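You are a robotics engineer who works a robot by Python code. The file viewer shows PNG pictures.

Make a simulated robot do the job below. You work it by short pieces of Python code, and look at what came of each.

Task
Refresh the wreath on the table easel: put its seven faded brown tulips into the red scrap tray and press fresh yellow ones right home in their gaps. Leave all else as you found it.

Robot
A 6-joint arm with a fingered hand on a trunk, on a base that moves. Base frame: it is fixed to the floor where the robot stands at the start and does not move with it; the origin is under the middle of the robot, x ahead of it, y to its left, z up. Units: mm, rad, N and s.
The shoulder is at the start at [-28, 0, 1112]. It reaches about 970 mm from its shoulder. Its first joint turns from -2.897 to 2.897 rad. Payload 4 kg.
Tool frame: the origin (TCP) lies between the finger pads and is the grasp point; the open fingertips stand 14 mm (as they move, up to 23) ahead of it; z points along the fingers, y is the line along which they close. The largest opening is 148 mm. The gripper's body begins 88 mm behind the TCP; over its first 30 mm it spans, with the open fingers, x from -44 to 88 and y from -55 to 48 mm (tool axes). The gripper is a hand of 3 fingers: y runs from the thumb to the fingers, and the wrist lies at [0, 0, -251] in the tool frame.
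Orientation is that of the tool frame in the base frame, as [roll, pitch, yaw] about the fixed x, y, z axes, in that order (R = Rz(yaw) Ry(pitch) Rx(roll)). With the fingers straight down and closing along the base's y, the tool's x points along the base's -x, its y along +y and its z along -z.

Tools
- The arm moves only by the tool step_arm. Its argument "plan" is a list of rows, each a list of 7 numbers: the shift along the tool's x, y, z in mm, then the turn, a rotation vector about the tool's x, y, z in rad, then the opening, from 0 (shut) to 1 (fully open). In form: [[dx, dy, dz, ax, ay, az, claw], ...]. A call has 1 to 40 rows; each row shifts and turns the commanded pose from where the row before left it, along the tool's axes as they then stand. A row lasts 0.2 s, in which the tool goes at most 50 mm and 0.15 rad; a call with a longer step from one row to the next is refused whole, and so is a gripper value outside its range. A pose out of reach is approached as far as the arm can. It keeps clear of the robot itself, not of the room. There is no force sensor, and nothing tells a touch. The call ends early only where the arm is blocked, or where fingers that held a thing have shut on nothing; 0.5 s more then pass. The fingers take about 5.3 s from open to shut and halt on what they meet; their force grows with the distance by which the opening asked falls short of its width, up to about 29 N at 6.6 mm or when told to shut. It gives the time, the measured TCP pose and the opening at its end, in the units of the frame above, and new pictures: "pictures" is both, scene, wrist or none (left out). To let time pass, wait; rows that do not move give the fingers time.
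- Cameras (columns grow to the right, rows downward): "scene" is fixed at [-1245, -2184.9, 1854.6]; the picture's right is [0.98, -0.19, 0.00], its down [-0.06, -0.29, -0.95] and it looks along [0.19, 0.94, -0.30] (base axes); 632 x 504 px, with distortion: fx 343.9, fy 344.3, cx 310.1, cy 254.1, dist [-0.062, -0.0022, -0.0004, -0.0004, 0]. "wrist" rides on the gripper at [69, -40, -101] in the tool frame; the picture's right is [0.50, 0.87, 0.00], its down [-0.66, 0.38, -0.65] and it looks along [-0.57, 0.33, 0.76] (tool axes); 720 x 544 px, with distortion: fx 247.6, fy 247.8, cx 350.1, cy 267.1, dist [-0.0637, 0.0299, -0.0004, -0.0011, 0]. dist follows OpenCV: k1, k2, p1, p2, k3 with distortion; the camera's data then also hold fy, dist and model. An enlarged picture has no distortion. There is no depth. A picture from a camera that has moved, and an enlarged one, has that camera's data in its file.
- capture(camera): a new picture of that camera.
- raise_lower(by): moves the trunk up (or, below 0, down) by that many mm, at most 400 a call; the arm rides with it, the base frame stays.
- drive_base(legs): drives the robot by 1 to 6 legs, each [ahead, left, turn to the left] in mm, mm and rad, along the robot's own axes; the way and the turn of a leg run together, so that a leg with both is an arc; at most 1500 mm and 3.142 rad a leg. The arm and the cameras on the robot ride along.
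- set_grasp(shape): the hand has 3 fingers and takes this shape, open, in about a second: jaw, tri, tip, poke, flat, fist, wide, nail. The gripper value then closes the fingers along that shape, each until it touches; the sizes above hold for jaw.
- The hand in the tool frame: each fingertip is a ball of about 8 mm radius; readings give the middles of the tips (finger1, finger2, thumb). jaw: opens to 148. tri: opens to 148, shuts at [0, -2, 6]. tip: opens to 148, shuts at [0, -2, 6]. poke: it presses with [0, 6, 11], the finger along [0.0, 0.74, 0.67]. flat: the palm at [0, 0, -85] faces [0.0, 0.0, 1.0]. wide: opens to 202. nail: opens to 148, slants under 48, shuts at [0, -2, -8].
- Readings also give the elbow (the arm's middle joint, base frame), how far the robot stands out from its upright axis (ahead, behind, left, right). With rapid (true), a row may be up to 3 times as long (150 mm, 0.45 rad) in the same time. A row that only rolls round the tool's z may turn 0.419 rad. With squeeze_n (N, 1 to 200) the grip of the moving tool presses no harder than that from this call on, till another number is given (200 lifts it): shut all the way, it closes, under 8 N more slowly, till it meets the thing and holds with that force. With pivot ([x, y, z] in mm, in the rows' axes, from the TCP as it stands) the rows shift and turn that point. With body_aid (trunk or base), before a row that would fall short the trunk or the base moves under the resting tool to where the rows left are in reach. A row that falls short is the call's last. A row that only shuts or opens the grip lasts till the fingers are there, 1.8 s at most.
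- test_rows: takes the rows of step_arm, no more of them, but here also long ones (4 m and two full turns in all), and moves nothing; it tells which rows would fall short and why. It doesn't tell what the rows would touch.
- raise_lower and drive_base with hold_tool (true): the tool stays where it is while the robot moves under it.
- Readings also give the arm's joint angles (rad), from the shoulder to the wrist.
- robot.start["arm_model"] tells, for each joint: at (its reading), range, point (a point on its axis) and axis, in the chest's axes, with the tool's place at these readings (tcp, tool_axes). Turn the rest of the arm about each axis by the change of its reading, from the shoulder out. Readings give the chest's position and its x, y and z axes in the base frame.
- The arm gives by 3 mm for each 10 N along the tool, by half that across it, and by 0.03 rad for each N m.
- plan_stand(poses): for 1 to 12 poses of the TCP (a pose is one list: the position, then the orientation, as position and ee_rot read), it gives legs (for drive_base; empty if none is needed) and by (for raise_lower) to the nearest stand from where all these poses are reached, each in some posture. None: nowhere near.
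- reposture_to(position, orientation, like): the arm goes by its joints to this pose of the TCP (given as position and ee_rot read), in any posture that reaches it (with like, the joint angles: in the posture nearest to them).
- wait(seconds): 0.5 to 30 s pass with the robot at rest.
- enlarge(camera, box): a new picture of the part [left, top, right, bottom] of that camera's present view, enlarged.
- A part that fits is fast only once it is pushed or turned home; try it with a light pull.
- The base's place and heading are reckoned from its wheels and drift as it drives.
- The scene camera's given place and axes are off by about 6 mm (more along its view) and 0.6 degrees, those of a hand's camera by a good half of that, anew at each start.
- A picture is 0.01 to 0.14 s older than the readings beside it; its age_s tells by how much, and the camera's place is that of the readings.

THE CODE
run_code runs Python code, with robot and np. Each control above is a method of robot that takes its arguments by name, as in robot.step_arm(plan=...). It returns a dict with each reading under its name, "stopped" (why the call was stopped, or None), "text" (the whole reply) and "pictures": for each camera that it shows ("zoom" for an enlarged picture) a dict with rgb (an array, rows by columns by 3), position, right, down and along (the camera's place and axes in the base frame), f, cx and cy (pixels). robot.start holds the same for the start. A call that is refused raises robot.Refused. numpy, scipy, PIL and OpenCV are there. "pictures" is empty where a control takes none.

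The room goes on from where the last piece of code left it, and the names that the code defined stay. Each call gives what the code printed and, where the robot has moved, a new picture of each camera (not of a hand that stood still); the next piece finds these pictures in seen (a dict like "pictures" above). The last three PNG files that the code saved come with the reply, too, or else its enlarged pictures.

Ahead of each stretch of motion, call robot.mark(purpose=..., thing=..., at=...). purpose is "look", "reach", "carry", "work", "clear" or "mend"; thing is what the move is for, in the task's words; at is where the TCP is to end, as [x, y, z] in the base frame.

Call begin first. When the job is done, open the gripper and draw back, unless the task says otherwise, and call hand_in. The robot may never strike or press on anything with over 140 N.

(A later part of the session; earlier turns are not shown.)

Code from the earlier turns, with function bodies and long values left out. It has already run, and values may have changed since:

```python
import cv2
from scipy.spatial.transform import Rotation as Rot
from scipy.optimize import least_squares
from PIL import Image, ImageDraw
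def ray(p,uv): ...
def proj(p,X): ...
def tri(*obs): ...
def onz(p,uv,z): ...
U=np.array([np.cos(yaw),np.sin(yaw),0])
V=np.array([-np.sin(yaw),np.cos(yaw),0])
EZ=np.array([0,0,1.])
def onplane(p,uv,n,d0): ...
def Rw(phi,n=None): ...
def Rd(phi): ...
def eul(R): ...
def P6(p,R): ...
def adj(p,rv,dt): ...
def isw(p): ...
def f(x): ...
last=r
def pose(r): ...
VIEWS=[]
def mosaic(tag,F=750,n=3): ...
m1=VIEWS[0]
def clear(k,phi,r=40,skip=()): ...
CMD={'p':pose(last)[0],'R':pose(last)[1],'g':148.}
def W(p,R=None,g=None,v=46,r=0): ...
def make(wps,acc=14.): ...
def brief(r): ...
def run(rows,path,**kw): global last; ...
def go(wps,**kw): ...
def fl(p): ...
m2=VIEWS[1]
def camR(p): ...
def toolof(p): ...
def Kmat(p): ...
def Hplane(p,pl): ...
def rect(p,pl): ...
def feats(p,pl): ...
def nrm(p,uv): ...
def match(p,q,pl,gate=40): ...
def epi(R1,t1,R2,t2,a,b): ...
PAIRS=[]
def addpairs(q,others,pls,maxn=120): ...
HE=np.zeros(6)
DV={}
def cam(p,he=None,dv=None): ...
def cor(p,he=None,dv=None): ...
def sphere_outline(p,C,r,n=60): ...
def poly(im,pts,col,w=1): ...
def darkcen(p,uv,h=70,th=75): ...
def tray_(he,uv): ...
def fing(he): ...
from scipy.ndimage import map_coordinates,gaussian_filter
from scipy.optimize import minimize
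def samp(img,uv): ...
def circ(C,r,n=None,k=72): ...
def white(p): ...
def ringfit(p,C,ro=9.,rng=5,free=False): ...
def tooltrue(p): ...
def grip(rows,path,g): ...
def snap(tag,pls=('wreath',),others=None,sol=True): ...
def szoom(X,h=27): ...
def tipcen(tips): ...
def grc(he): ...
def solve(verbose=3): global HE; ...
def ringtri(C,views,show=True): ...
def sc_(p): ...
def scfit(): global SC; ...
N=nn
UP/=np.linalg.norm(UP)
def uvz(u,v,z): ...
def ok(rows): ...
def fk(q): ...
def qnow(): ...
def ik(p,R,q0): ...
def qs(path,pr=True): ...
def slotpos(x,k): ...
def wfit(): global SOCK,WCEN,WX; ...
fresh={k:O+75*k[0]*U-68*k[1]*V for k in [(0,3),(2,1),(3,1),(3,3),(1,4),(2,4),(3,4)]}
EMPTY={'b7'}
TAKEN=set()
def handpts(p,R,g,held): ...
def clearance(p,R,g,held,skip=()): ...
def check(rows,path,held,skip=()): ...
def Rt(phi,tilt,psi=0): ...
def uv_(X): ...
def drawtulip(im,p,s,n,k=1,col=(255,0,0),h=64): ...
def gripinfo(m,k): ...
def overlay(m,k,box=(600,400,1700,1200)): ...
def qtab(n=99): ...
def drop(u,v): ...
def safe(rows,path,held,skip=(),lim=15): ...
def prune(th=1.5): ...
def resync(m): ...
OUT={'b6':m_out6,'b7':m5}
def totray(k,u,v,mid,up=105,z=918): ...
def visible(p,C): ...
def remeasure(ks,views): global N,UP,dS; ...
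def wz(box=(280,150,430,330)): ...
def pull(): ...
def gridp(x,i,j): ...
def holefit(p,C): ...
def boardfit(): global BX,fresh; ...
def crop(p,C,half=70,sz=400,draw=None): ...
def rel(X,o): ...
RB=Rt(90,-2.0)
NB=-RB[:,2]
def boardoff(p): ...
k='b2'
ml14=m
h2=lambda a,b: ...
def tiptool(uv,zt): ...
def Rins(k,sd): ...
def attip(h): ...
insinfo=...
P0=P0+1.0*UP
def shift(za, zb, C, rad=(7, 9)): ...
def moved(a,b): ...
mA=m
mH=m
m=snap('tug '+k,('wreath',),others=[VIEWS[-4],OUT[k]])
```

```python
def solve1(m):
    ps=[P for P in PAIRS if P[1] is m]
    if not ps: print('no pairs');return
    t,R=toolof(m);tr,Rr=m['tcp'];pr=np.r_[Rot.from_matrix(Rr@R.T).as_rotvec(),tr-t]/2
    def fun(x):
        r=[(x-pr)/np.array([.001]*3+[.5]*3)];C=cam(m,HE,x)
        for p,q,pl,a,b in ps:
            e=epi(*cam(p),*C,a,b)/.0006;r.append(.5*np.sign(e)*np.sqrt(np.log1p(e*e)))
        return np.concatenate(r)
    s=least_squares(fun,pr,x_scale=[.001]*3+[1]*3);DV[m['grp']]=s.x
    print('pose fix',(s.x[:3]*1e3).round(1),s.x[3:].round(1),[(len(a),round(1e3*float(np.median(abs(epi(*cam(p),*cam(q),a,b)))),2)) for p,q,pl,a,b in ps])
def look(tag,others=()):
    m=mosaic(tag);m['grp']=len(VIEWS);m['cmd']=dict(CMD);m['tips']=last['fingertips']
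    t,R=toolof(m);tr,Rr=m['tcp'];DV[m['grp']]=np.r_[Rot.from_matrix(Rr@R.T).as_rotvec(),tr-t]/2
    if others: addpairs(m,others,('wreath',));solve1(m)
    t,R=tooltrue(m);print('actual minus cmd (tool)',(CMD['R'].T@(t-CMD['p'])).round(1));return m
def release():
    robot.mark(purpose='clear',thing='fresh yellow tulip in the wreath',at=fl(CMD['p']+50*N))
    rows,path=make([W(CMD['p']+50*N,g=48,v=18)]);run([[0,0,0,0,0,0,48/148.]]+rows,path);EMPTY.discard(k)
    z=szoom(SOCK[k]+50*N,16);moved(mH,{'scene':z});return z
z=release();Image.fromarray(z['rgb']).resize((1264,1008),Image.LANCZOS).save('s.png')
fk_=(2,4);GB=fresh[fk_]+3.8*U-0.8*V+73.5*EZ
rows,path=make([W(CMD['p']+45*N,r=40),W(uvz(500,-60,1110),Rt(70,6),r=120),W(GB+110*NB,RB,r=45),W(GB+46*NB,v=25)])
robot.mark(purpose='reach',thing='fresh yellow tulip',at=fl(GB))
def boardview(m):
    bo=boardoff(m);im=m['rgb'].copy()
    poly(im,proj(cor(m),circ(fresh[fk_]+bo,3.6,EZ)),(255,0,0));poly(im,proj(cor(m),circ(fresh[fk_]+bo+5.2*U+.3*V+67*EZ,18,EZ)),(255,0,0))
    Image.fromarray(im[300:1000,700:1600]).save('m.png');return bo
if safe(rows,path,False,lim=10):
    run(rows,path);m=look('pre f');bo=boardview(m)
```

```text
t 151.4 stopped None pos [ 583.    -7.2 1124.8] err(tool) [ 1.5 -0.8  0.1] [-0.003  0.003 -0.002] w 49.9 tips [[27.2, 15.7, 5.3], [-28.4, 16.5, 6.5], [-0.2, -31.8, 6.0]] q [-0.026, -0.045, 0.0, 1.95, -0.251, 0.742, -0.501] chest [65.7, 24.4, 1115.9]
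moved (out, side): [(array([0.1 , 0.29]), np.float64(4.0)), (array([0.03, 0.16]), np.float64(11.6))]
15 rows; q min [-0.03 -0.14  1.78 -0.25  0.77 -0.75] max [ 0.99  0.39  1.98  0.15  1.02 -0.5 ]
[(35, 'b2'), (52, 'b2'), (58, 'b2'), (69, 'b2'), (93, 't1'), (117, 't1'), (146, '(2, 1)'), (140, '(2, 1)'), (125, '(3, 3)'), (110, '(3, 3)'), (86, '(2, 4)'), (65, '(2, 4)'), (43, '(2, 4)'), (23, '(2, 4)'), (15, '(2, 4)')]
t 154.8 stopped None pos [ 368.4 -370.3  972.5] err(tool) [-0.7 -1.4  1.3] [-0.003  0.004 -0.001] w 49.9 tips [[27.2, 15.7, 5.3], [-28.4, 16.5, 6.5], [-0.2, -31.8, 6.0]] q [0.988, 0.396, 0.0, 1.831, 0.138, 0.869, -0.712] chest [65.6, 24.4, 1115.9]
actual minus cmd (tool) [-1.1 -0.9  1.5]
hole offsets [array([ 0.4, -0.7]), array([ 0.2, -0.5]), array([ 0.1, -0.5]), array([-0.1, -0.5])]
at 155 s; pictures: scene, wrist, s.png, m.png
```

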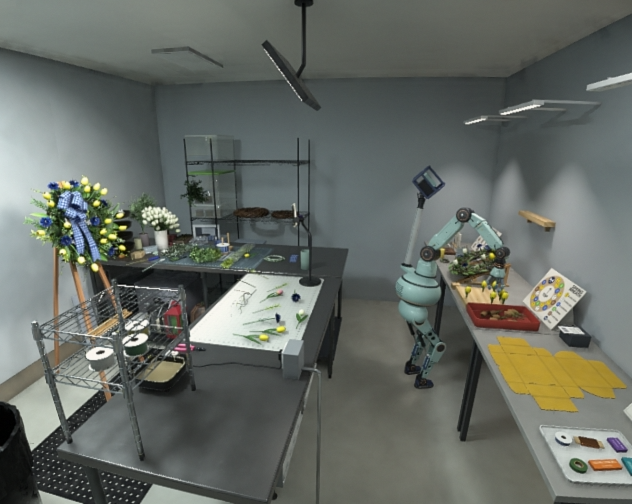

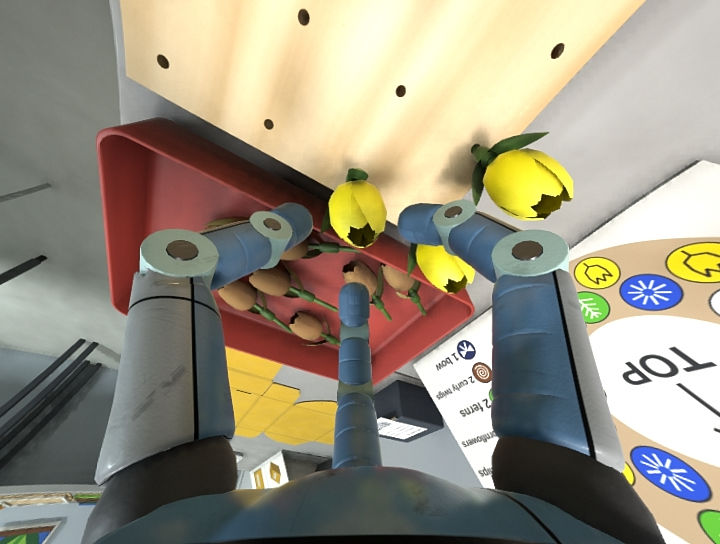

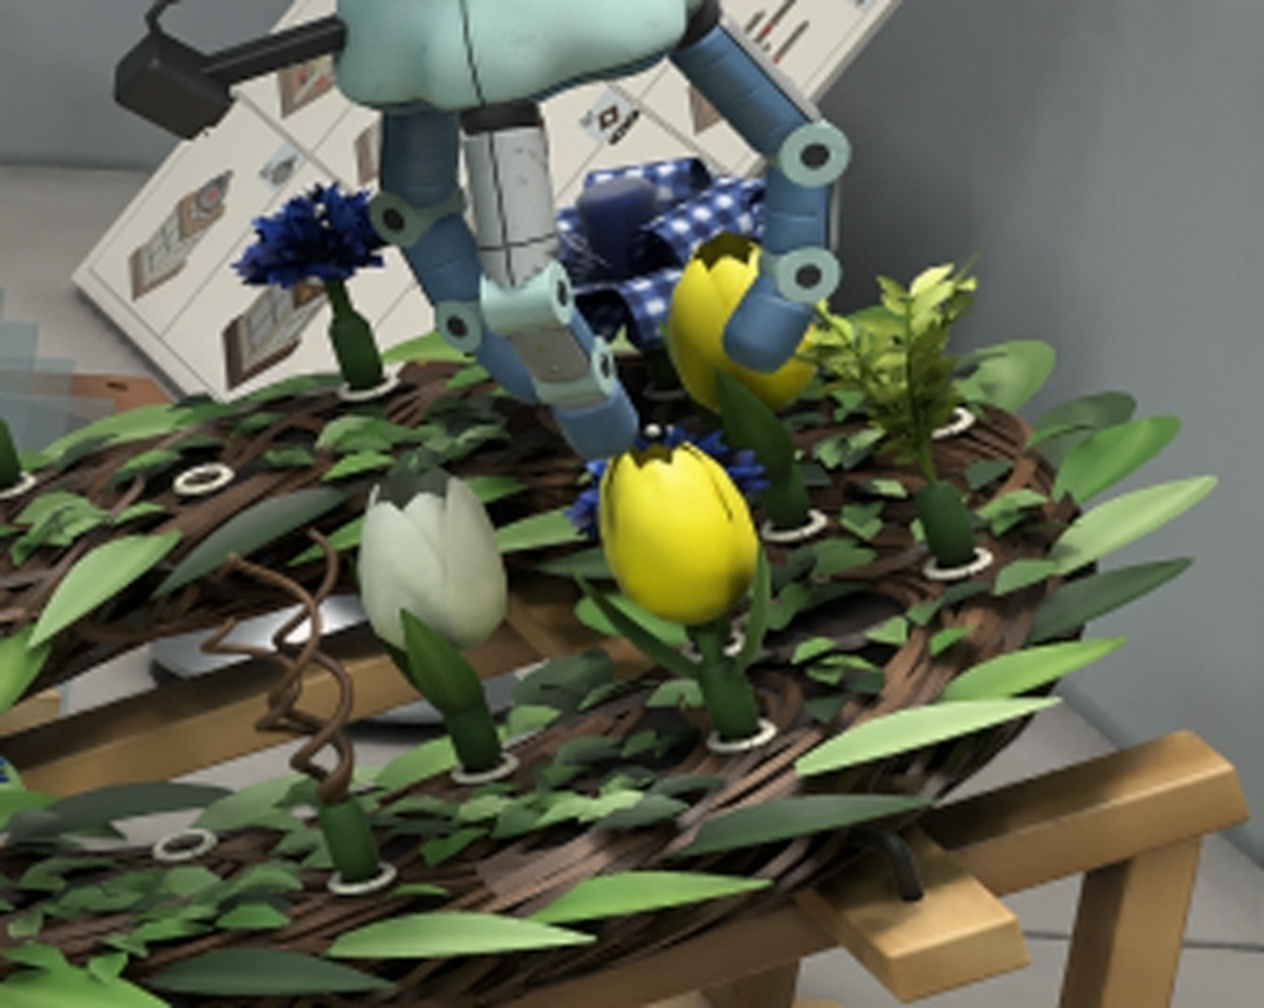

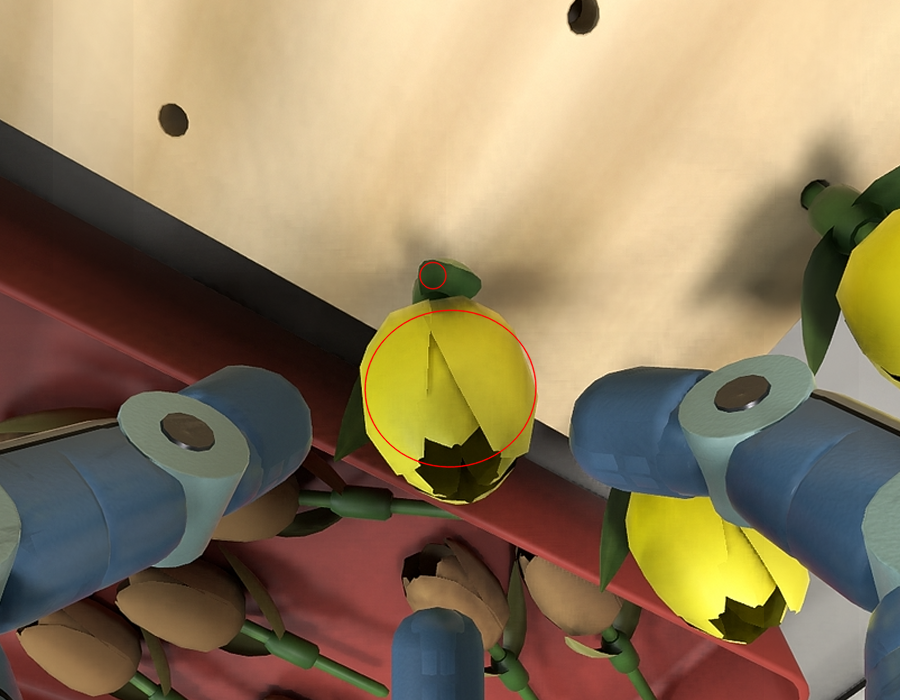

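```python
def findtip(m):
    sub=m['rgb'][570:640,1085:1175].astype(int);mk=((sub[...,1]>sub[...,0]+4)&(sub[...,1]>sub[...,2]+8)).astype(np.uint8)
    n,lab,st,_=cv2.connectedComponentsWithStats(mk);mk=lab==1+st[1:,4].argmax();w=mk.sum(1);y0=np.argmax(w>=7)
    xs=[np.nonzero(mk[y])[0].mean() for y in range(y0+7,y0+32)]
    return np.array([1085+np.mean(xs[:6]),570+y0+9.]),np.array([1085+np.mean(xs[-6:]),570+y0+28.5])
print(findtip(ml14))
def pick(m,bo):
    t,R=tooltrue(m);OFF=t-CMD['p'];GB=fresh[fk_]+bo+5.0*U+0.3*V+74*EZ
    r=run(*grip(*make([W(GB-OFF,v=15)]),0));g=look('grip f');b2=boardoff(g);t,R=tooltrue(g);tc=tipcen(g['tips']);hole=R.T@(fresh[fk_]+b2-t)
    print('tipcen',tc.round(1),'rel hole',uv_(t+R@[tc[0],tc[1],5.7]-fresh[fk_]-b2),'hole in tool',hole.round(1))
    if r['stopped'] or np.hypot(*tc[:2])>3.5 or not 21<tc[2]<23.5:
        Image.fromarray(g['rgb'][400:1200,600:1700]).save('m.png');print('CHECK GRIP');return None
    return lift(hole)
def lift(hole):
    robot.mark(purpose='carry',thing='fresh yellow tulip to its gap in the wreath',at=fl(SOCK[k]+68*N))
    r=go([W(CMD['p']+26*NB,v=9),W(CMD['p']+60*NB,v=18)]);TAKEN.add(fk_)
    l=look('lift f');a,b=findtip(l);tip=tiptool(a,hole[2]+24.8);tc=tipcen(l['tips'])
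    sd=np.r_[tip[:2]-(tc[:2]-[0,2.3]),tip[2]-6];sd/=sd[2];print('tip px',a,b,'tip',tip.round(1),'stem dir',sd,'tipcen',tc.round(1))
    im=l['rgb'][500:1000,850:1450].copy();cv2.circle(im,(int(a[0]-850),int(a[1]-500)),10,(255,0,255));Image.fromarray(im).save('l.png')
    return tip,sd
k='b1'
res=pick(m,bo)
if res:
    TIP,SD=res;RI=Rins(k,SD)
    rows,path=make([W(CMD['p']+115*EZ,r=50),W(uvz(560,150,1265),Rt(89,14),r=140),W(attip(125),RI,r=40,v=40),W(attip(50),v=28),W(attip(14),v=16)])
    print(safe(rows,path,True))
```

```text
(array([1126.083,  610.   ]), array([1127.083,  629.5  ]))
t 157.4 stopped None pos [ 369.7 -370.   927.4] err(tool) [-1.6 -0.9  2.4] [-0.003  0.004 -0.002] w 33.3 tips [[19.6, 12.1, 5.1], [-19.1, 11.6, 5.5], [0.1, -22.1, 5.5]] q [0.97, 0.471, 0.0, 1.857, 0.148, 0.766, -0.714] chest [65.4, 24.4, 1115.9]
actual minus cmd (tool) [-1.6 -0.3  2.4]
hole offsets [array([-0.2, -1.3]), array([-0.6, -1.1]), array([-1. , -1.2]), array([-1.3, -1.3])]
tipcen [ 0.4  0.4 22.5] rel hole [ 6.7  0.9 67.4] hole in tool [-0.8 -4.1 73.3]
t 159.0 stopped None pos [ 373.8 -369.3  988.8] err(tool) [0.5 0.5 0.9] [-0.003  0.004 -0.002] w 33.4 tips [[19.6, 12.1, 5.1], [-19.2, 10.5, 4.8], [0.1, -22.1, 5.5]] q [0.979, 0.375, 0.0, 1.806, 0.131, 0.911, -0.696] chest [65.6, 24.3, 1115.9]
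actual minus cmd (tool) [0.6 0.7 1.2]
tip px [1119.917  610.   ] [1121.333  629.5  ] tip [-2.5 -2.6 98.1] stem dir [-0.034 -0.006  1.   ] tipcen [ 0.7  0.2 22.3]
24 rows; q min [-0.28 -0.05  1.18 -0.28  0.94 -0.69] max [1.   0.36 1.8  0.13 1.26 0.65]
[(43, '(3, 4)'), (47, '(3, 4)'), (51, '(3, 4)'), (72, '(3, 4)'), (87, '(3, 3)'), (98, '(3, 3)'), (123, '(3, 3)'), (129, '(3, 1)'), (142, '(3, 1)'), (148, 'b2'), (114, 'b2'), (86, 'b2'), (70, 'b2'), (61, 'f2'), (36, 'f2'), (24, 'f2'), (35, 'f2'), (55, 'Y'), (55, 'Y'), (50, 'Y'), (46, 'bow'), (46, 'Y'), (42, 'Y'), (36, 'Y')]
True
at 159 s; pictures: scene, wrist, l.png
```

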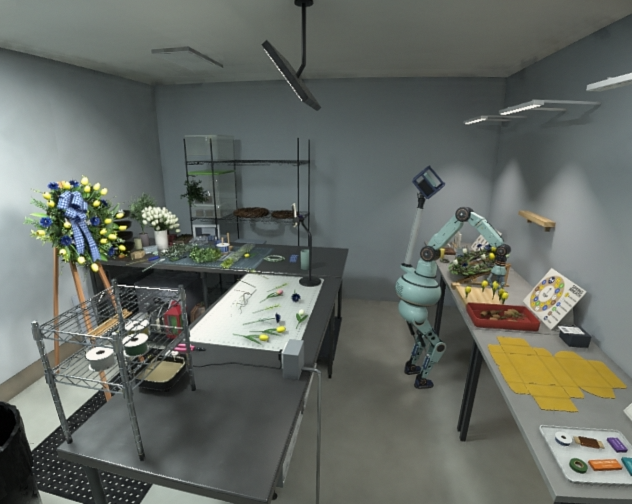

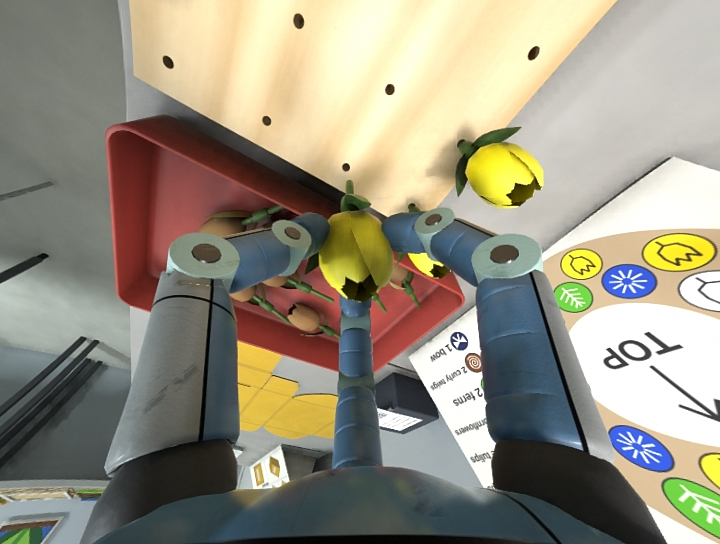

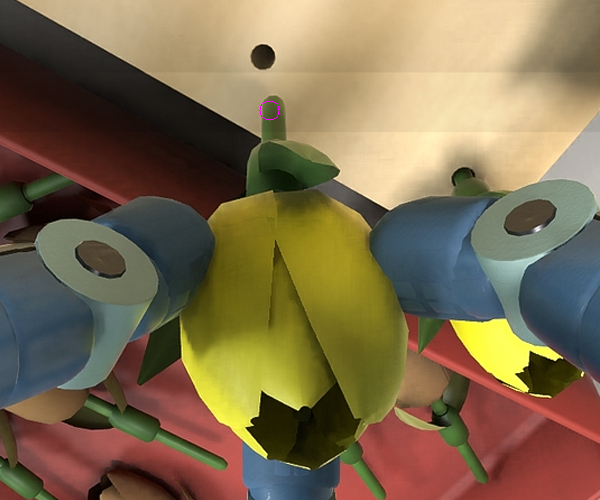

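```python
def findtip(m):
    sub=m['rgb'][580:640,1085:1175].astype(float);bg=np.median(sub[:25,:,0]);mk=(sub[...,0]<.76*bg).astype(np.uint8)
    n,lab,st,_=cv2.connectedComponentsWithStats(mk);mk=lab==1+st[1:,4].argmax();w=mk.sum(1);y0=np.argmax(w>=7)
    xs=[np.nonzero(mk[y])[0].mean() for y in range(y0+7,min(60,y0+32))];print('width',w[y0+10:y0+20].mean())
    return np.array([1085+np.mean(xs[:6]),580+y0+9.]),np.array([1085+np.mean(xs[-6:]),580+y0+28.5])
print(findtip(ml14))
def tipest(l,zt):
    a,b=findtip(l);tip=tiptool(a,zt);tc=tipcen(l['tips']);sd=np.r_[tip[:2]-(tc[:2]-[0,2.3]),tip[2]-6];sd/=sd[2];print('tip px',a,b,'tip',tip.round(1),'stem dir',sd);return tip,sd
TIP,SD=tipest(VIEWS[-1],98.3);RI=Rins(k,SD)
rows,path=make([W(CMD['p']+115*EZ,r=50),W(uvz(555,150,1270),Rt(89,14),r=140),W(attip(125),RI,r=40,v=40),W(attip(50),v=28),W(attip(14),v=16)])
if safe(rows,path,True):
    run(rows,path);m=look('pre-ins '+k,[m1,OUT[k],m2]);d=insinfo(m)
```

```text
width 22.8
(array([1130.083,  606.   ]), array([1117.233,  625.5  ]))
width 22.9
tip px [1123.083  605.   ] [1119.217  624.5  ] tip [-1.  -2.5 98.3] stem dir [-0.018 -0.005  1.   ]
24 rows; q min [-0.29 -0.06  1.17 -0.29  0.94 -0.69] max [1.   0.37 1.8  0.13 1.27 0.67]
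[(43, '(3, 4)'), (47, '(3, 4)'), (51, '(3, 4)'), (72, '(3, 4)'), (88, '(3, 3)'), (100, '(3, 3)'), (125, '(3, 3)'), (132, '(3, 1)'), (145, '(3, 1)'), (149, 'b2'), (115, 'b2'), (88, 'b2'), (73, 'b2'), (65, 'f2'), (40, 'f2'), (27, 'f2'), (36, 'f2'), (55, 'Y'), (55, 'Y'), (49, 'Y'), (46, 'Y'), (46, 'Y'), (42, 'Y'), (36, 'Y')]
t 164.2 stopped None pos [ 741.3  114.9 1163.1] err(tool) [ 1.  -0.8  1.5] [-0.     0.001 -0.002] w 33.4 tips [[19.4, 11.5, 3.5], [-19.2, 10.5, 4.8], [0.2, -22.4, 4.8]] q [-0.244, 0.368, 0.0, 1.251, -0.295, 1.031, 0.665] chest [65.7, 24.4, 1115.9]
pose fix [-1.2  1.1  0. ] [-0.7  0.3 -0.6] [(36, 0.15), (45, 0.11)]
actual minus cmd (tool) [0.7 0.1 1.2]
ring score 134 ring-model [0.2 0.2 0.1] ring in tool [ -1.9  -2.6 111.1] tip rel ring (UP,V,N) [ 0.1  0.7 12.8] tipcen [ 0.4 -0.1 22.3]
at 164 s; pictures: scene, wrist, m.png
```

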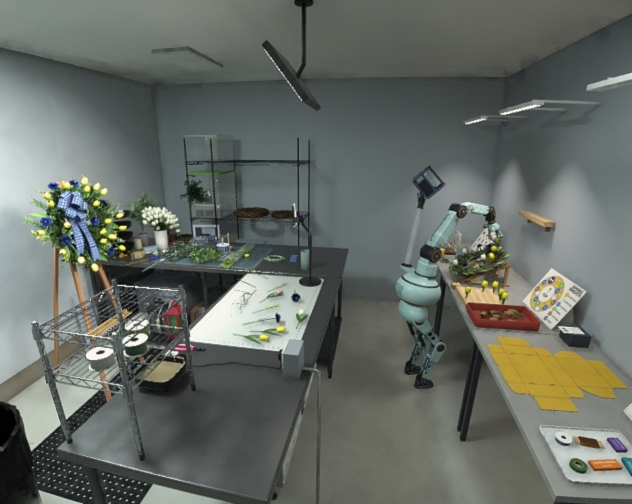

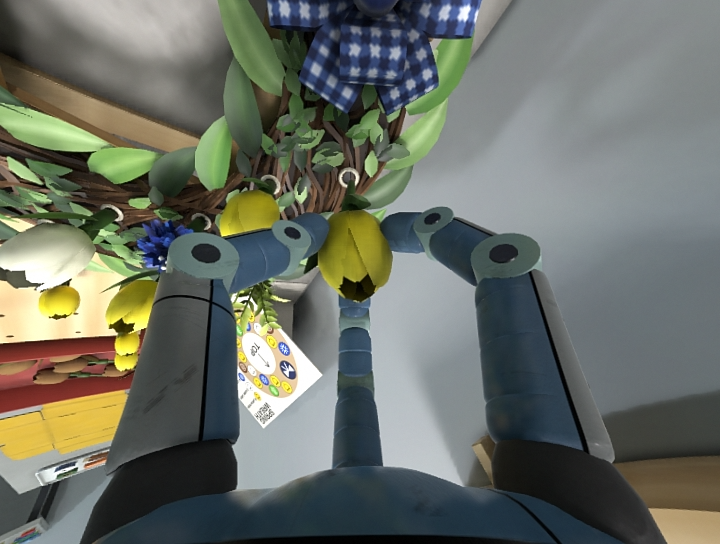

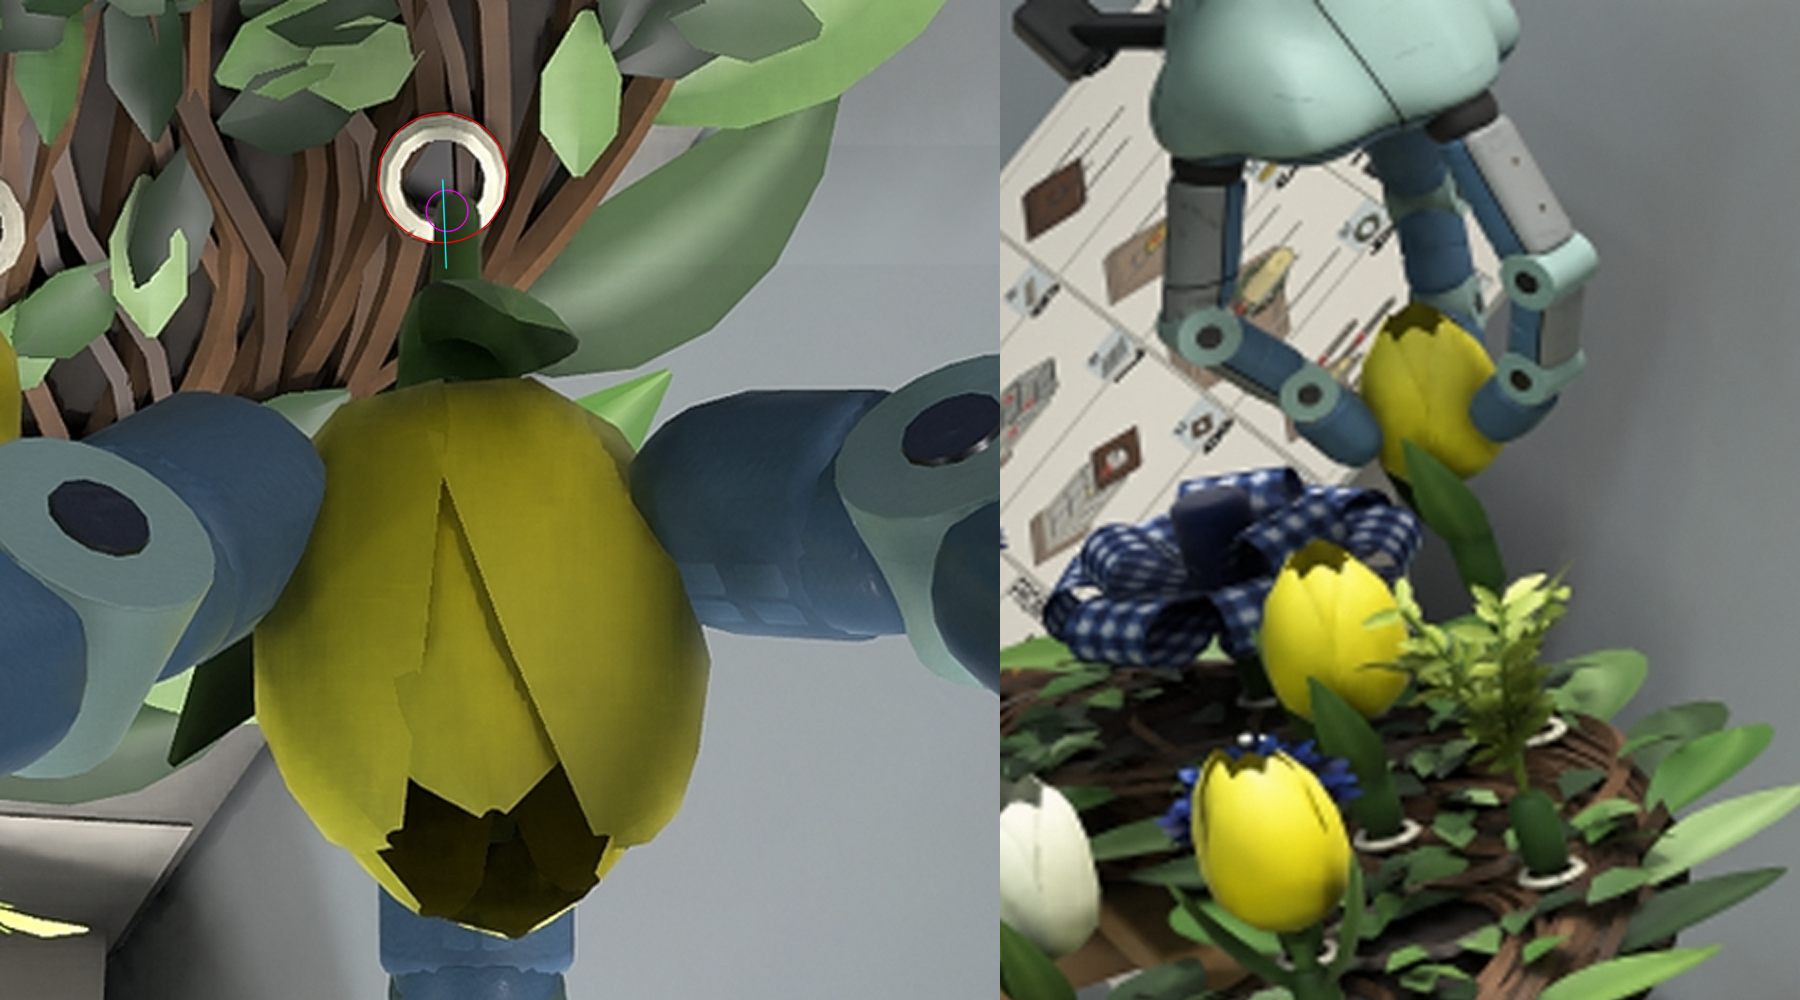

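```python
def tipzoom():
    z=robot.enlarge(camera='wrist',box=[292,140,412,231])['pictures']['zoom'];F=750*6
    s=F/z['f'];M=np.array([[s,0,(1125-1065)*6-s*z['cx']],[0,s,(862.5-540)*6-s*z['cy']]])
    im=cv2.warpAffine(z['rgb'],M,(780,900),flags=cv2.INTER_CUBIC);return (255*(im/255.)**.6).astype(np.uint8)
def insinfo(m):
    rf=ringfit(m,SOCK[k],ro=8.8,rng=4);t,R=tooltrue(m);ring=R.T@(rf[0]-t);d=t+R@TIP-rf[0];m['ring']=ring
    print('ring score',round(rf[2]),'ring-model',(rf[0]-SOCK[k]).round(1),'ring in tool',ring.round(1),'tip rel ring (UP,V,N)',np.array([d@UP,d@V,d@N]).round(1),'tipcen',tipcen(m['tips']).round(1))
    if 'tz' not in m: m['tz']=tipzoom();m['scene']=szoom(SOCK[k]+50*N,16)
    im=m['tz'].copy();f=lambda P:(proj(cor(m),P)-[1065,540])*6
    poly(im,f(circ(rf[0],8.8)),(255,0,0));poly(im,f(circ(t+R@TIP,2.7)),(255,0,255));poly(im,f(np.array([rf[0],rf[0]+30*N])),(0,255,255))
    s=cv2.resize(m['scene']['rgb'],None,fx=2,fy=2,interpolation=cv2.INTER_CUBIC)[:900,300:1000]
    Image.fromarray(np.hstack([im,s])).save('m.png');return d
TIP=tiptool((1128.5,609),98.0);d=insinfo(m)
```

```text
ring score 134 ring-model [0.2 0.2 0.1] ring in tool [ -1.9  -2.6 111.1] tip rel ring (UP,V,N) [ 1.7  0.6 13.1] tipcen [ 0.4 -0.1 22.3]
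at 164 s; pictures: m.png
```

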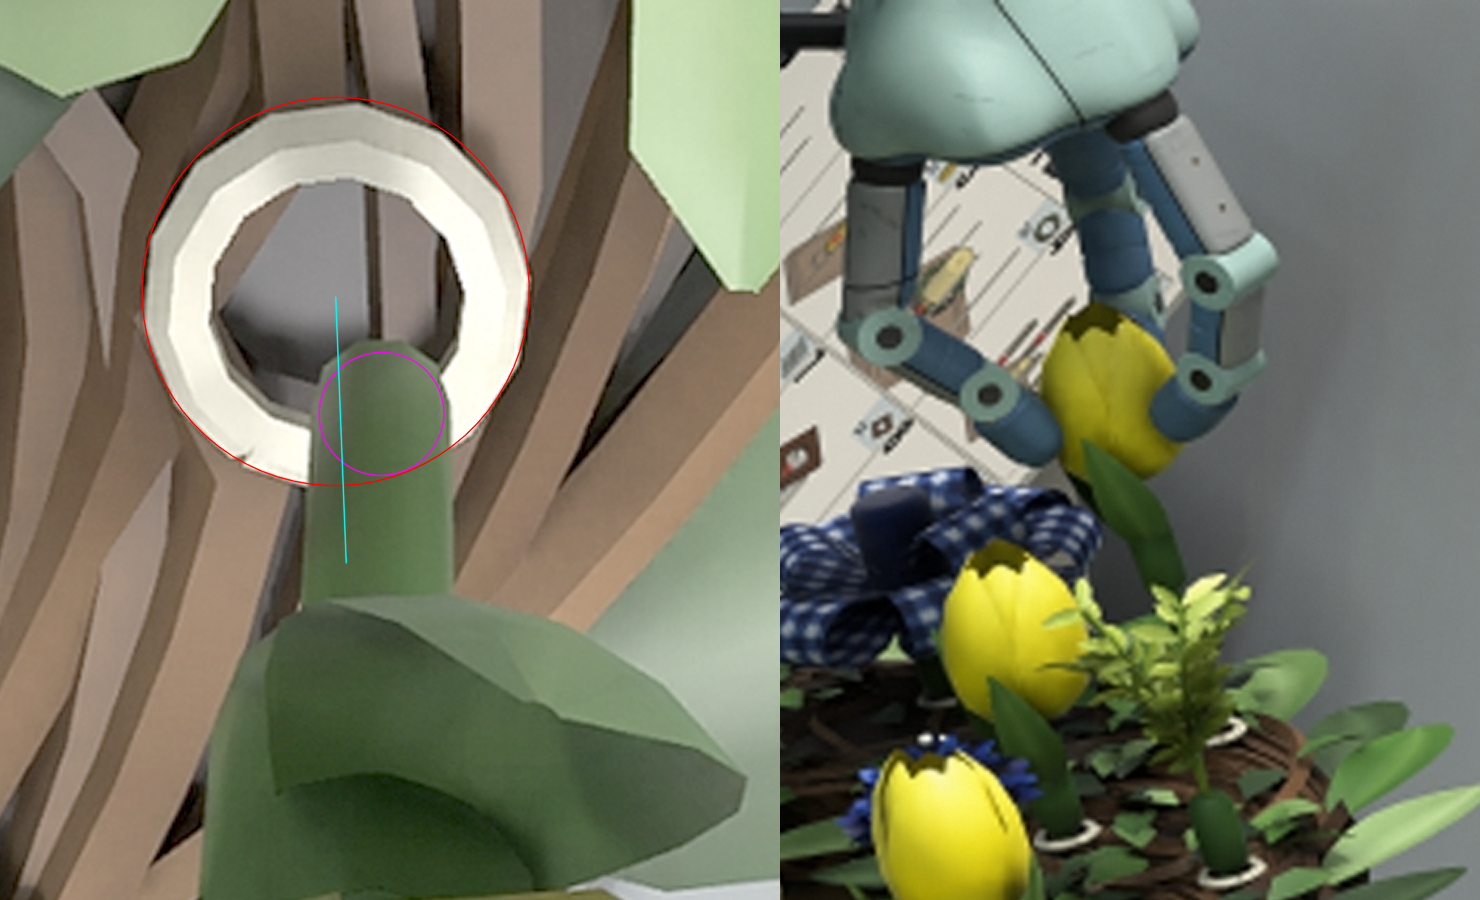

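```python
def headshift(a,b):
    # movement of the held head in the hand camera, px of the mosaic
    g=lambda p:cv2.Laplacian(cv2.GaussianBlur(((p['rgb'][...,0].astype(np.float32)-p['rgb'][...,2])/(p['rgb'].astype(np.float32).sum(2)+30)),(0,0),2),cv2.CV_32F)
    A,Bq=g(a),g(b);r=cv2.matchTemplate(Bq[640:1010,990:1290],A[675:975,1025:1255],cv2.TM_CCOEFF_NORMED);_,mx,_,loc=cv2.minMaxLoc(r);return np.array(loc)-35,round(mx,2)
def insert(m,d,stop=True):
    global P0,mH
    P0=CMD['p']-d
    robot.mark(purpose='work',thing='fresh yellow tulip into its gap',at=fl(P0-33*N))
    if stop:
        r=go([W(P0+5*N,v=6),W(P0-10*N,v=6)]);m2_=look('in10 '+k,[m,OUT[k]]);d2=insinfo(m2_);hs=headshift(m,m2_);print('head shift',hs)
        if r['stopped'] or abs(hs[0]).max()>8 or d2@N>-7.5: print('CHECK');return None
        P0=P0-.7*(d2-N*(d2@N));w=[]
    else: w=[W(P0+5*N,v=6)]
    r=go(w+[W(P0-31*N,v=5.5),W(P0-38.5*N,v=2.5)])
    mH=look('home '+k,[m,OUT[k]]);d3=insinfo(mH);print('head shift',headshift(m,mH));return d3
TIP=tiptool((1128.3,607.5),98.0);d=insinfo(m);mP=m
d3=insert(m,d)
```

```text
ring score 134 ring-model [0.2 0.2 0.1] ring in tool [ -1.9  -2.6 111.1] tip rel ring (UP,V,N) [ 1.5  0.9 13.1] tipcen [ 0.4 -0.1 22.3]
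t 165.4 stopped None pos [ 747.8  108.8 1143.7] err(tool) [-1.4  0.3 -0.6] [-0.002  0.003 -0.002] w 33.7 tips [[19.4, 11.5, 3.5], [-19.0, 10.3, 5.4], [0.2, -22.4, 4.8]] q [-0.23, 0.389, 0.0, 1.278, -0.297, 0.983, 0.665] chest [65.5, 24.4, 1115.9]
pose fix [-0.4  0.4  0.1] [0.8 0.1 0.3] [(120, 0.25), (120, 0.25)]
actual minus cmd (tool) [-0.6 -0.2 -0.3]
ring score 113 ring-model [ 0.2 -0.   0.1] ring in tool [ 0.5 -0.7 89.5] tip rel ring (UP,V,N) [-0.2 -1.1 -8.6] tipcen [ 0.5 -0.2 22.2]
head shift (array([-1,  0]), 0.87)
t 167.1 stopped None pos [ 757.6  106.4 1121.9] err(tool) [-0.9  0.4 -5.1] [-0.004  0.002 -0.001] w 34.4 tips [[19.0, 11.8, 4.2], [-18.0, 11.3, 3.8], [-0.4, -22.3, 3.4]] q [-0.222, 0.426, 0.0, 1.281, -0.3, 0.937, 0.67] chest [64.4, 24.6, 1115.8]
pose fix [0.7 1.2 0.1] [ 0.3  0.1 -0.4] [(120, 0.29), (120, 0.25)]
actual minus cmd (tool) [-0.4 -0.2 -5.2]
ring score 60 ring-model [ 0.1 -0.   0.1] ring in tool [ 0.1 -0.9 65.9] tip rel ring (UP,V,N) [  0.2  -0.2 -32.1] tipcen [ 0.7 -0.3 22. ]
head shift (array([4, 6]), 0.77)
at 167 s; pictures: scene, wrist, m.png
```

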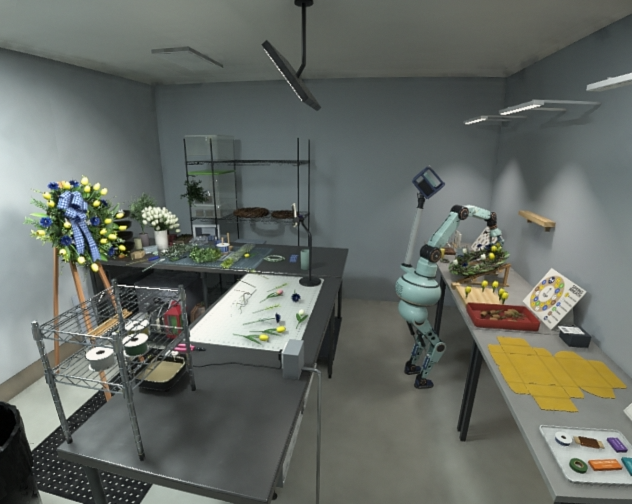

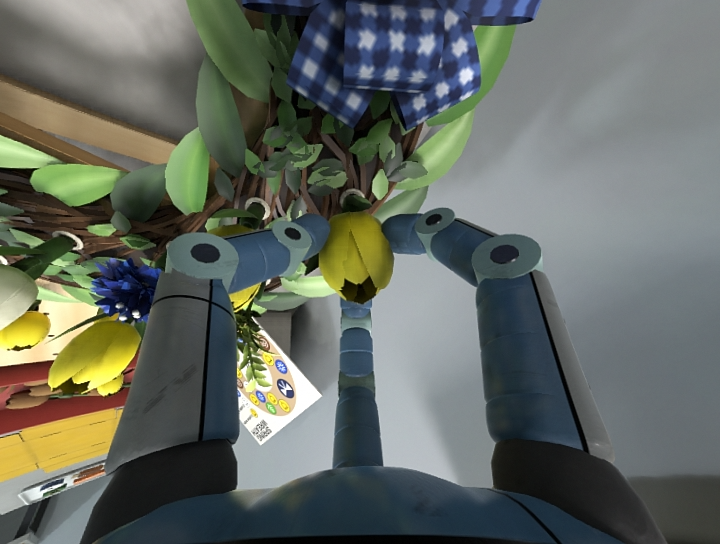

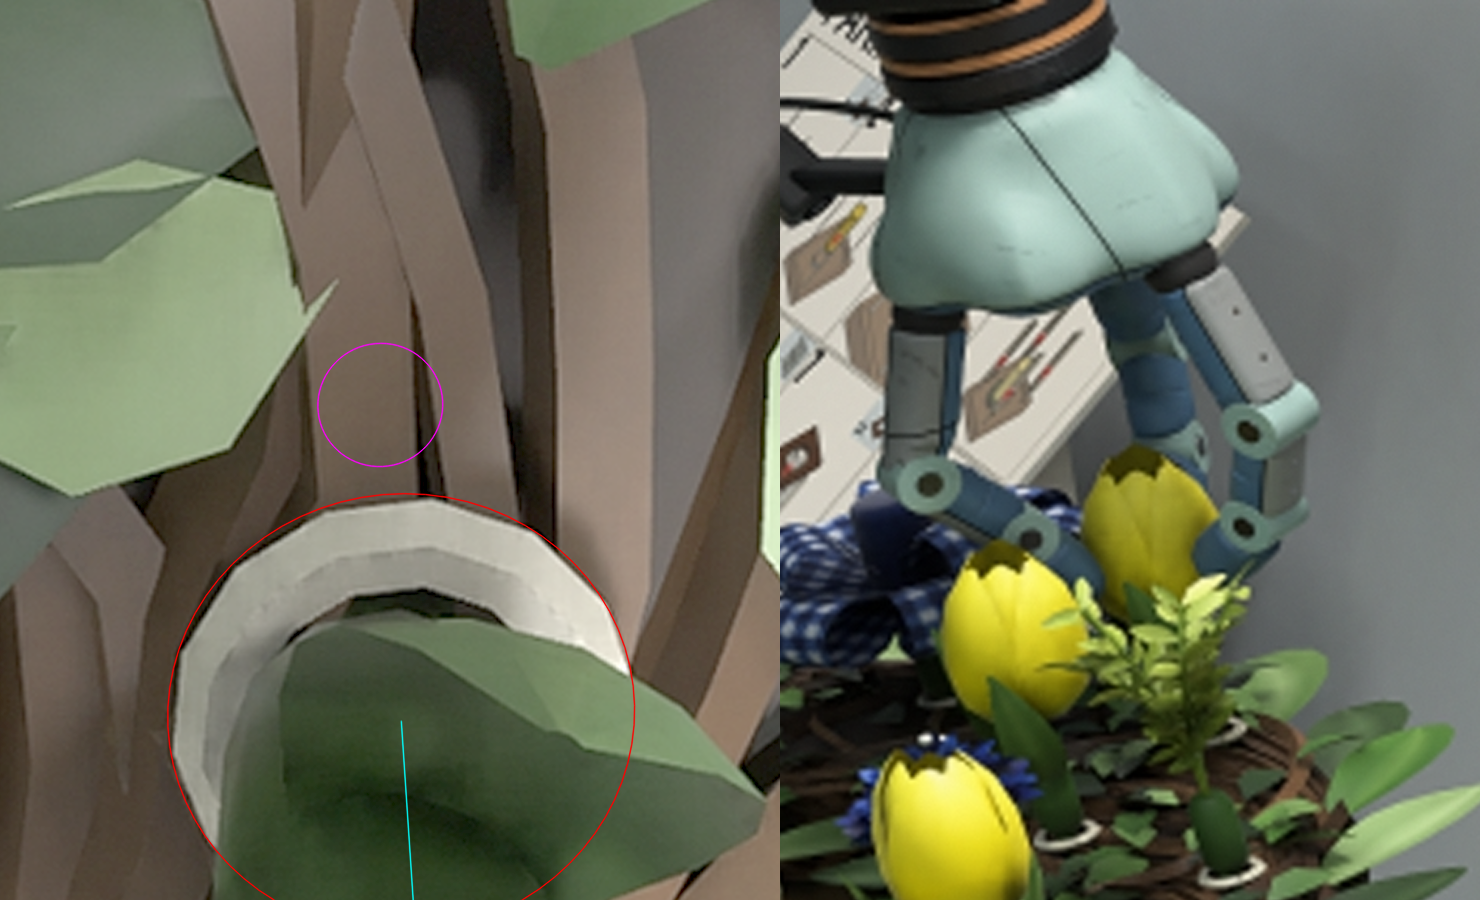

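```python
def moved(a,b):
    v=[shift(a['scene'],b['scene'],SOCK[k]+h*N+u*UP,rd) for h,u,rd in[(24,0,(9,7)),(42,2,(7,5)),(87,3,(9,5))]];print('moved (out, side):',v);return v
def confirm(to=41):
    global mH
    a=mH;r=go([W(P0-to*N,v=2)]);mH=look('home+ '+k,[mP,OUT[k]]);d=insinfo(mH);hs=headshift(a,mH);print('head shift',hs);moved(a,mH)
    adv=a['ring'][2]-mH['ring'][2]-hs[0][1]*.22;print('advance',round(adv,2));return adv,d
def tug(d):
    t,R=tooltrue(mH);give=(t-CMD['p'])@N-FREE;print('give',give)
    r=go([W(CMD['p']+(give+1.5)*N,v=3.5)]);m=look('tug '+k,[mP,OUT[k]]);insinfo(m);hs=headshift(mH,m);moved(mH,m)
    out=m['ring'][2]-mH['ring'][2]+hs[0][1]*.22;print('came out',round(out,2),hs);return out
FREE=(tooltrue(VIEWS[-2])[0]-VIEWS[-2]['cmd']['p'])@N;print(FREE)
adv,d4=confirm()
if adv<.5: out=tug(d4)
```

```text
0.23911395628228255
t 167.9 stopped None pos [ 758.8  109.3 1121.3] err(tool) [ 2.3  0.4 -7. ] [-0.004  0.    -0.001] w 34.4 tips [[18.8, 11.2, 3.7], [-18.0, 11.3, 3.8], [-0.4, -22.3, 3.4]] q [-0.222, 0.429, 0.0, 1.276, -0.302, 0.939, 0.67] chest [63.9, 24.6, 1115.8]
pose fix [-0.1  0.7 -0.2] [-0.2  0.1 -0.2] [(120, 0.25), (120, 0.31)]
actual minus cmd (tool) [ 0.3 -0.3 -7.1]
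ring score 60 ring-model [0.  0.1 0. ] ring in tool [-0.5 -1.  65.3] tip rel ring (UP,V,N) [  0.3   0.4 -32.7] tipcen [ 0.4 -0.5 21.8]
head shift (array([0, 0]), 0.94)
moved (out, side): [(array([0., 0.]), np.float64(0.4)), (array([-0.01,  0.01]), np.float64(0.6)), (array([ 0.22, -0.45]), np.float64(2.4))]
advance 0.61
at 168 s; pictures: scene, wrist, m.png
```

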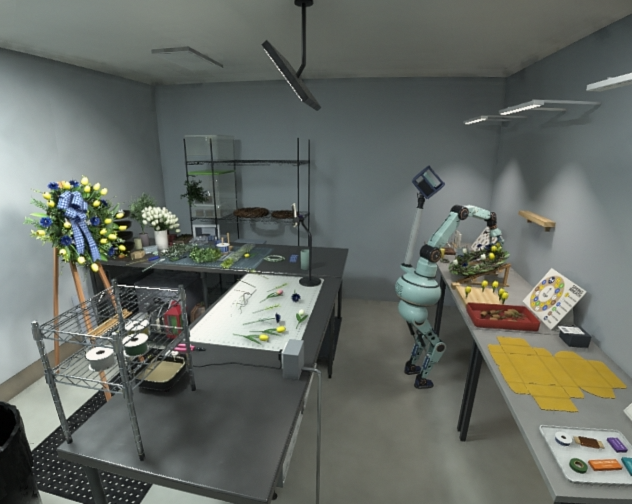

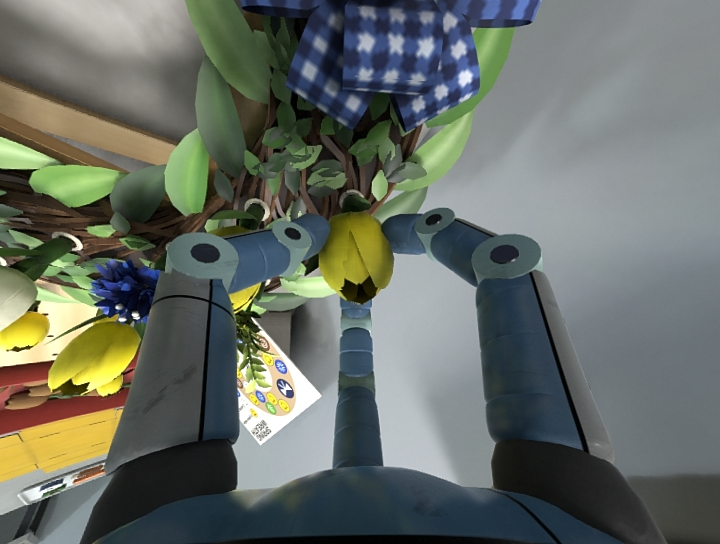

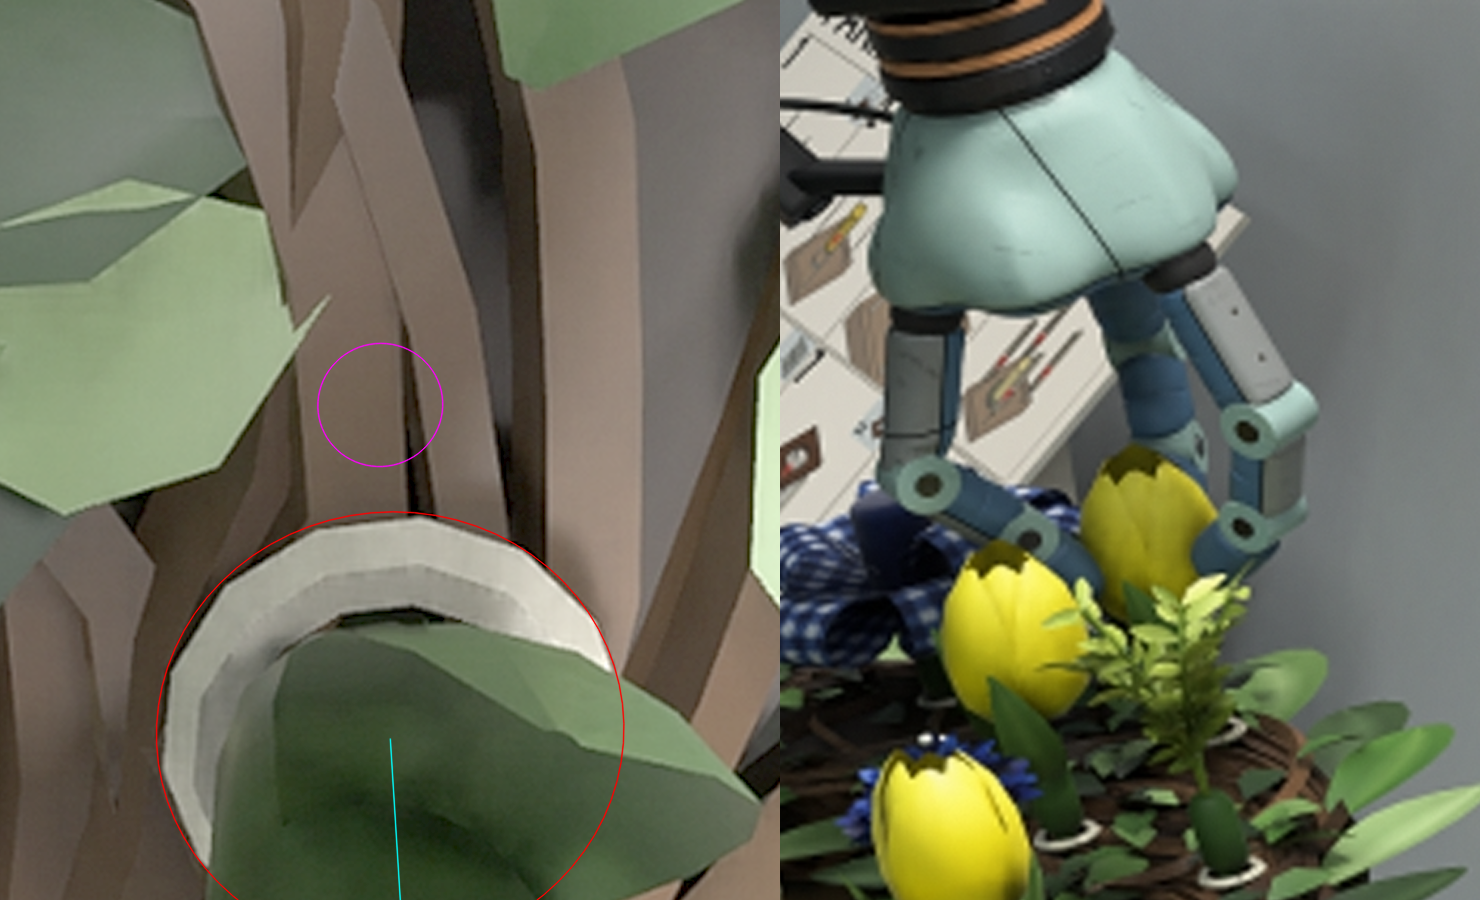

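```python
out=tug(d4)
def toboard(mid,up=45):
    GB=fresh[fk_]+4.6*U-0.6*V+74.5*EZ
    rows,path=make([W(CMD['p']+up*N,r=40)]+mid+[W(GB+110*NB,RB,r=45),W(GB+46*NB,v=25)])
    robot.mark(purpose='reach',thing='fresh yellow tulip',at=fl(GB))
    if safe(rows,path,False,lim=10):
        run(rows,path);m=look('pre f');return m,boardview(m)
if out<.9:
    z=release();Image.fromarray(z['rgb']).save('s.png')
    fk_=(3,4)
    res=toboard([W(uvz(570,100,1215),Rt(89,14),r=150)])
```

```text
give 6.823871346444479
t 168.9 stopped None pos [ 756.8  108.3 1122.1] err(tool) [ 0.6 -0.8 -0. ] [-0.003  0.    -0.001] w 34.5 tips [[18.8, 11.2, 3.7], [-18.3, 10.3, 3.4], [-0.4, -22.3, 3.4]] q [-0.223, 0.426, 0.0, 1.278, -0.302, 0.946, 0.67] chest [64.6, 23.6, 1115.9]
pose fix [-0.1 -0.3 -0.2] [ 0.3 -0.   0.3] [(120, 0.24), (120, 0.21)]
actual minus cmd (tool) [ 0.  -0.1  0.3]
ring score 57 ring-model [ 0.2 -0.   0.1] ring in tool [-0.3 -0.9 66.2] tip rel ring (UP,V,N) [  0.1   0.1 -31.8] tipcen [ 0.5 -0.6 21.7]
moved (out, side): [(array([ 0., -0.]), np.float64(0.4)), (array([ 0.01, -0.  ]), np.float64(0.5)), (array([-0.08,  0.23]), np.float64(2.2))]
came out 0.51 (array([-1, -2]), 0.82)
t 170.9 stopped None pos [ 737.3  115.8 1166.9] err(tool) [ 0.6 -1.6  0.5] [-0.003  0.002 -0.001] w 48.3 tips [[26.9, 16.8, 6.5], [-28.0, 16.9, 6.0], [0.8, -31.7, 5.8]] q [-0.246, 0.356, 0.0, 1.265, -0.297, 1.028, 0.668] chest [64.6, 23.8, 1116.0]
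moved (out, side): [(array([ 0., -0.]), np.float64(0.6)), (array([ 0.  , -0.01]), np.float64(2.5)), (array([0.12, 2.7 ]), np.float64(8.0))]
20 rows; q min [-0.25  0.01  1.25 -0.3   0.99 -0.6 ] max [0.9  0.53 1.68 0.13 1.12 0.67]
[(32, 'b1'), (50, 'b1'), (61, 'f2'), (54, 'f2'), (56, 'f2'), (62, 'f2'), (82, 'f2'), (105, 'b2'), (117, 'b2'), (136, 'b2'), (158, 'b2'), (167, '(3, 1)'), (154, '(3, 3)'), (126, '(3, 3)'), (104, '(3, 3)'), (84, '(3, 4)'), (64, '(3, 4)'), (42, '(3, 4)'), (23, '(3, 4)'), (16, '(3, 4)')]
t 175.4 stopped None pos [ 439.  -397.7  973. ] err(tool) [-1.1 -1.2  1.8] [-0.003  0.002 -0.001] w 48.2 tips [[27.8, 16.0, 6.4], [-26.8, 15.8, 5.7], [0.8, -31.7, 5.8]] q [0.904, 0.532, 0.0, 1.573, 0.117, 0.977, -0.604] chest [64.5, 23.8, 1116.0]
actual minus cmd (tool) [-1.6 -0.7  2.6]
hole offsets [array([-0.7, -1. ]), array([-0.7, -0.9])]
at 175 s; pictures: scene, wrist, s.png, m.png
```

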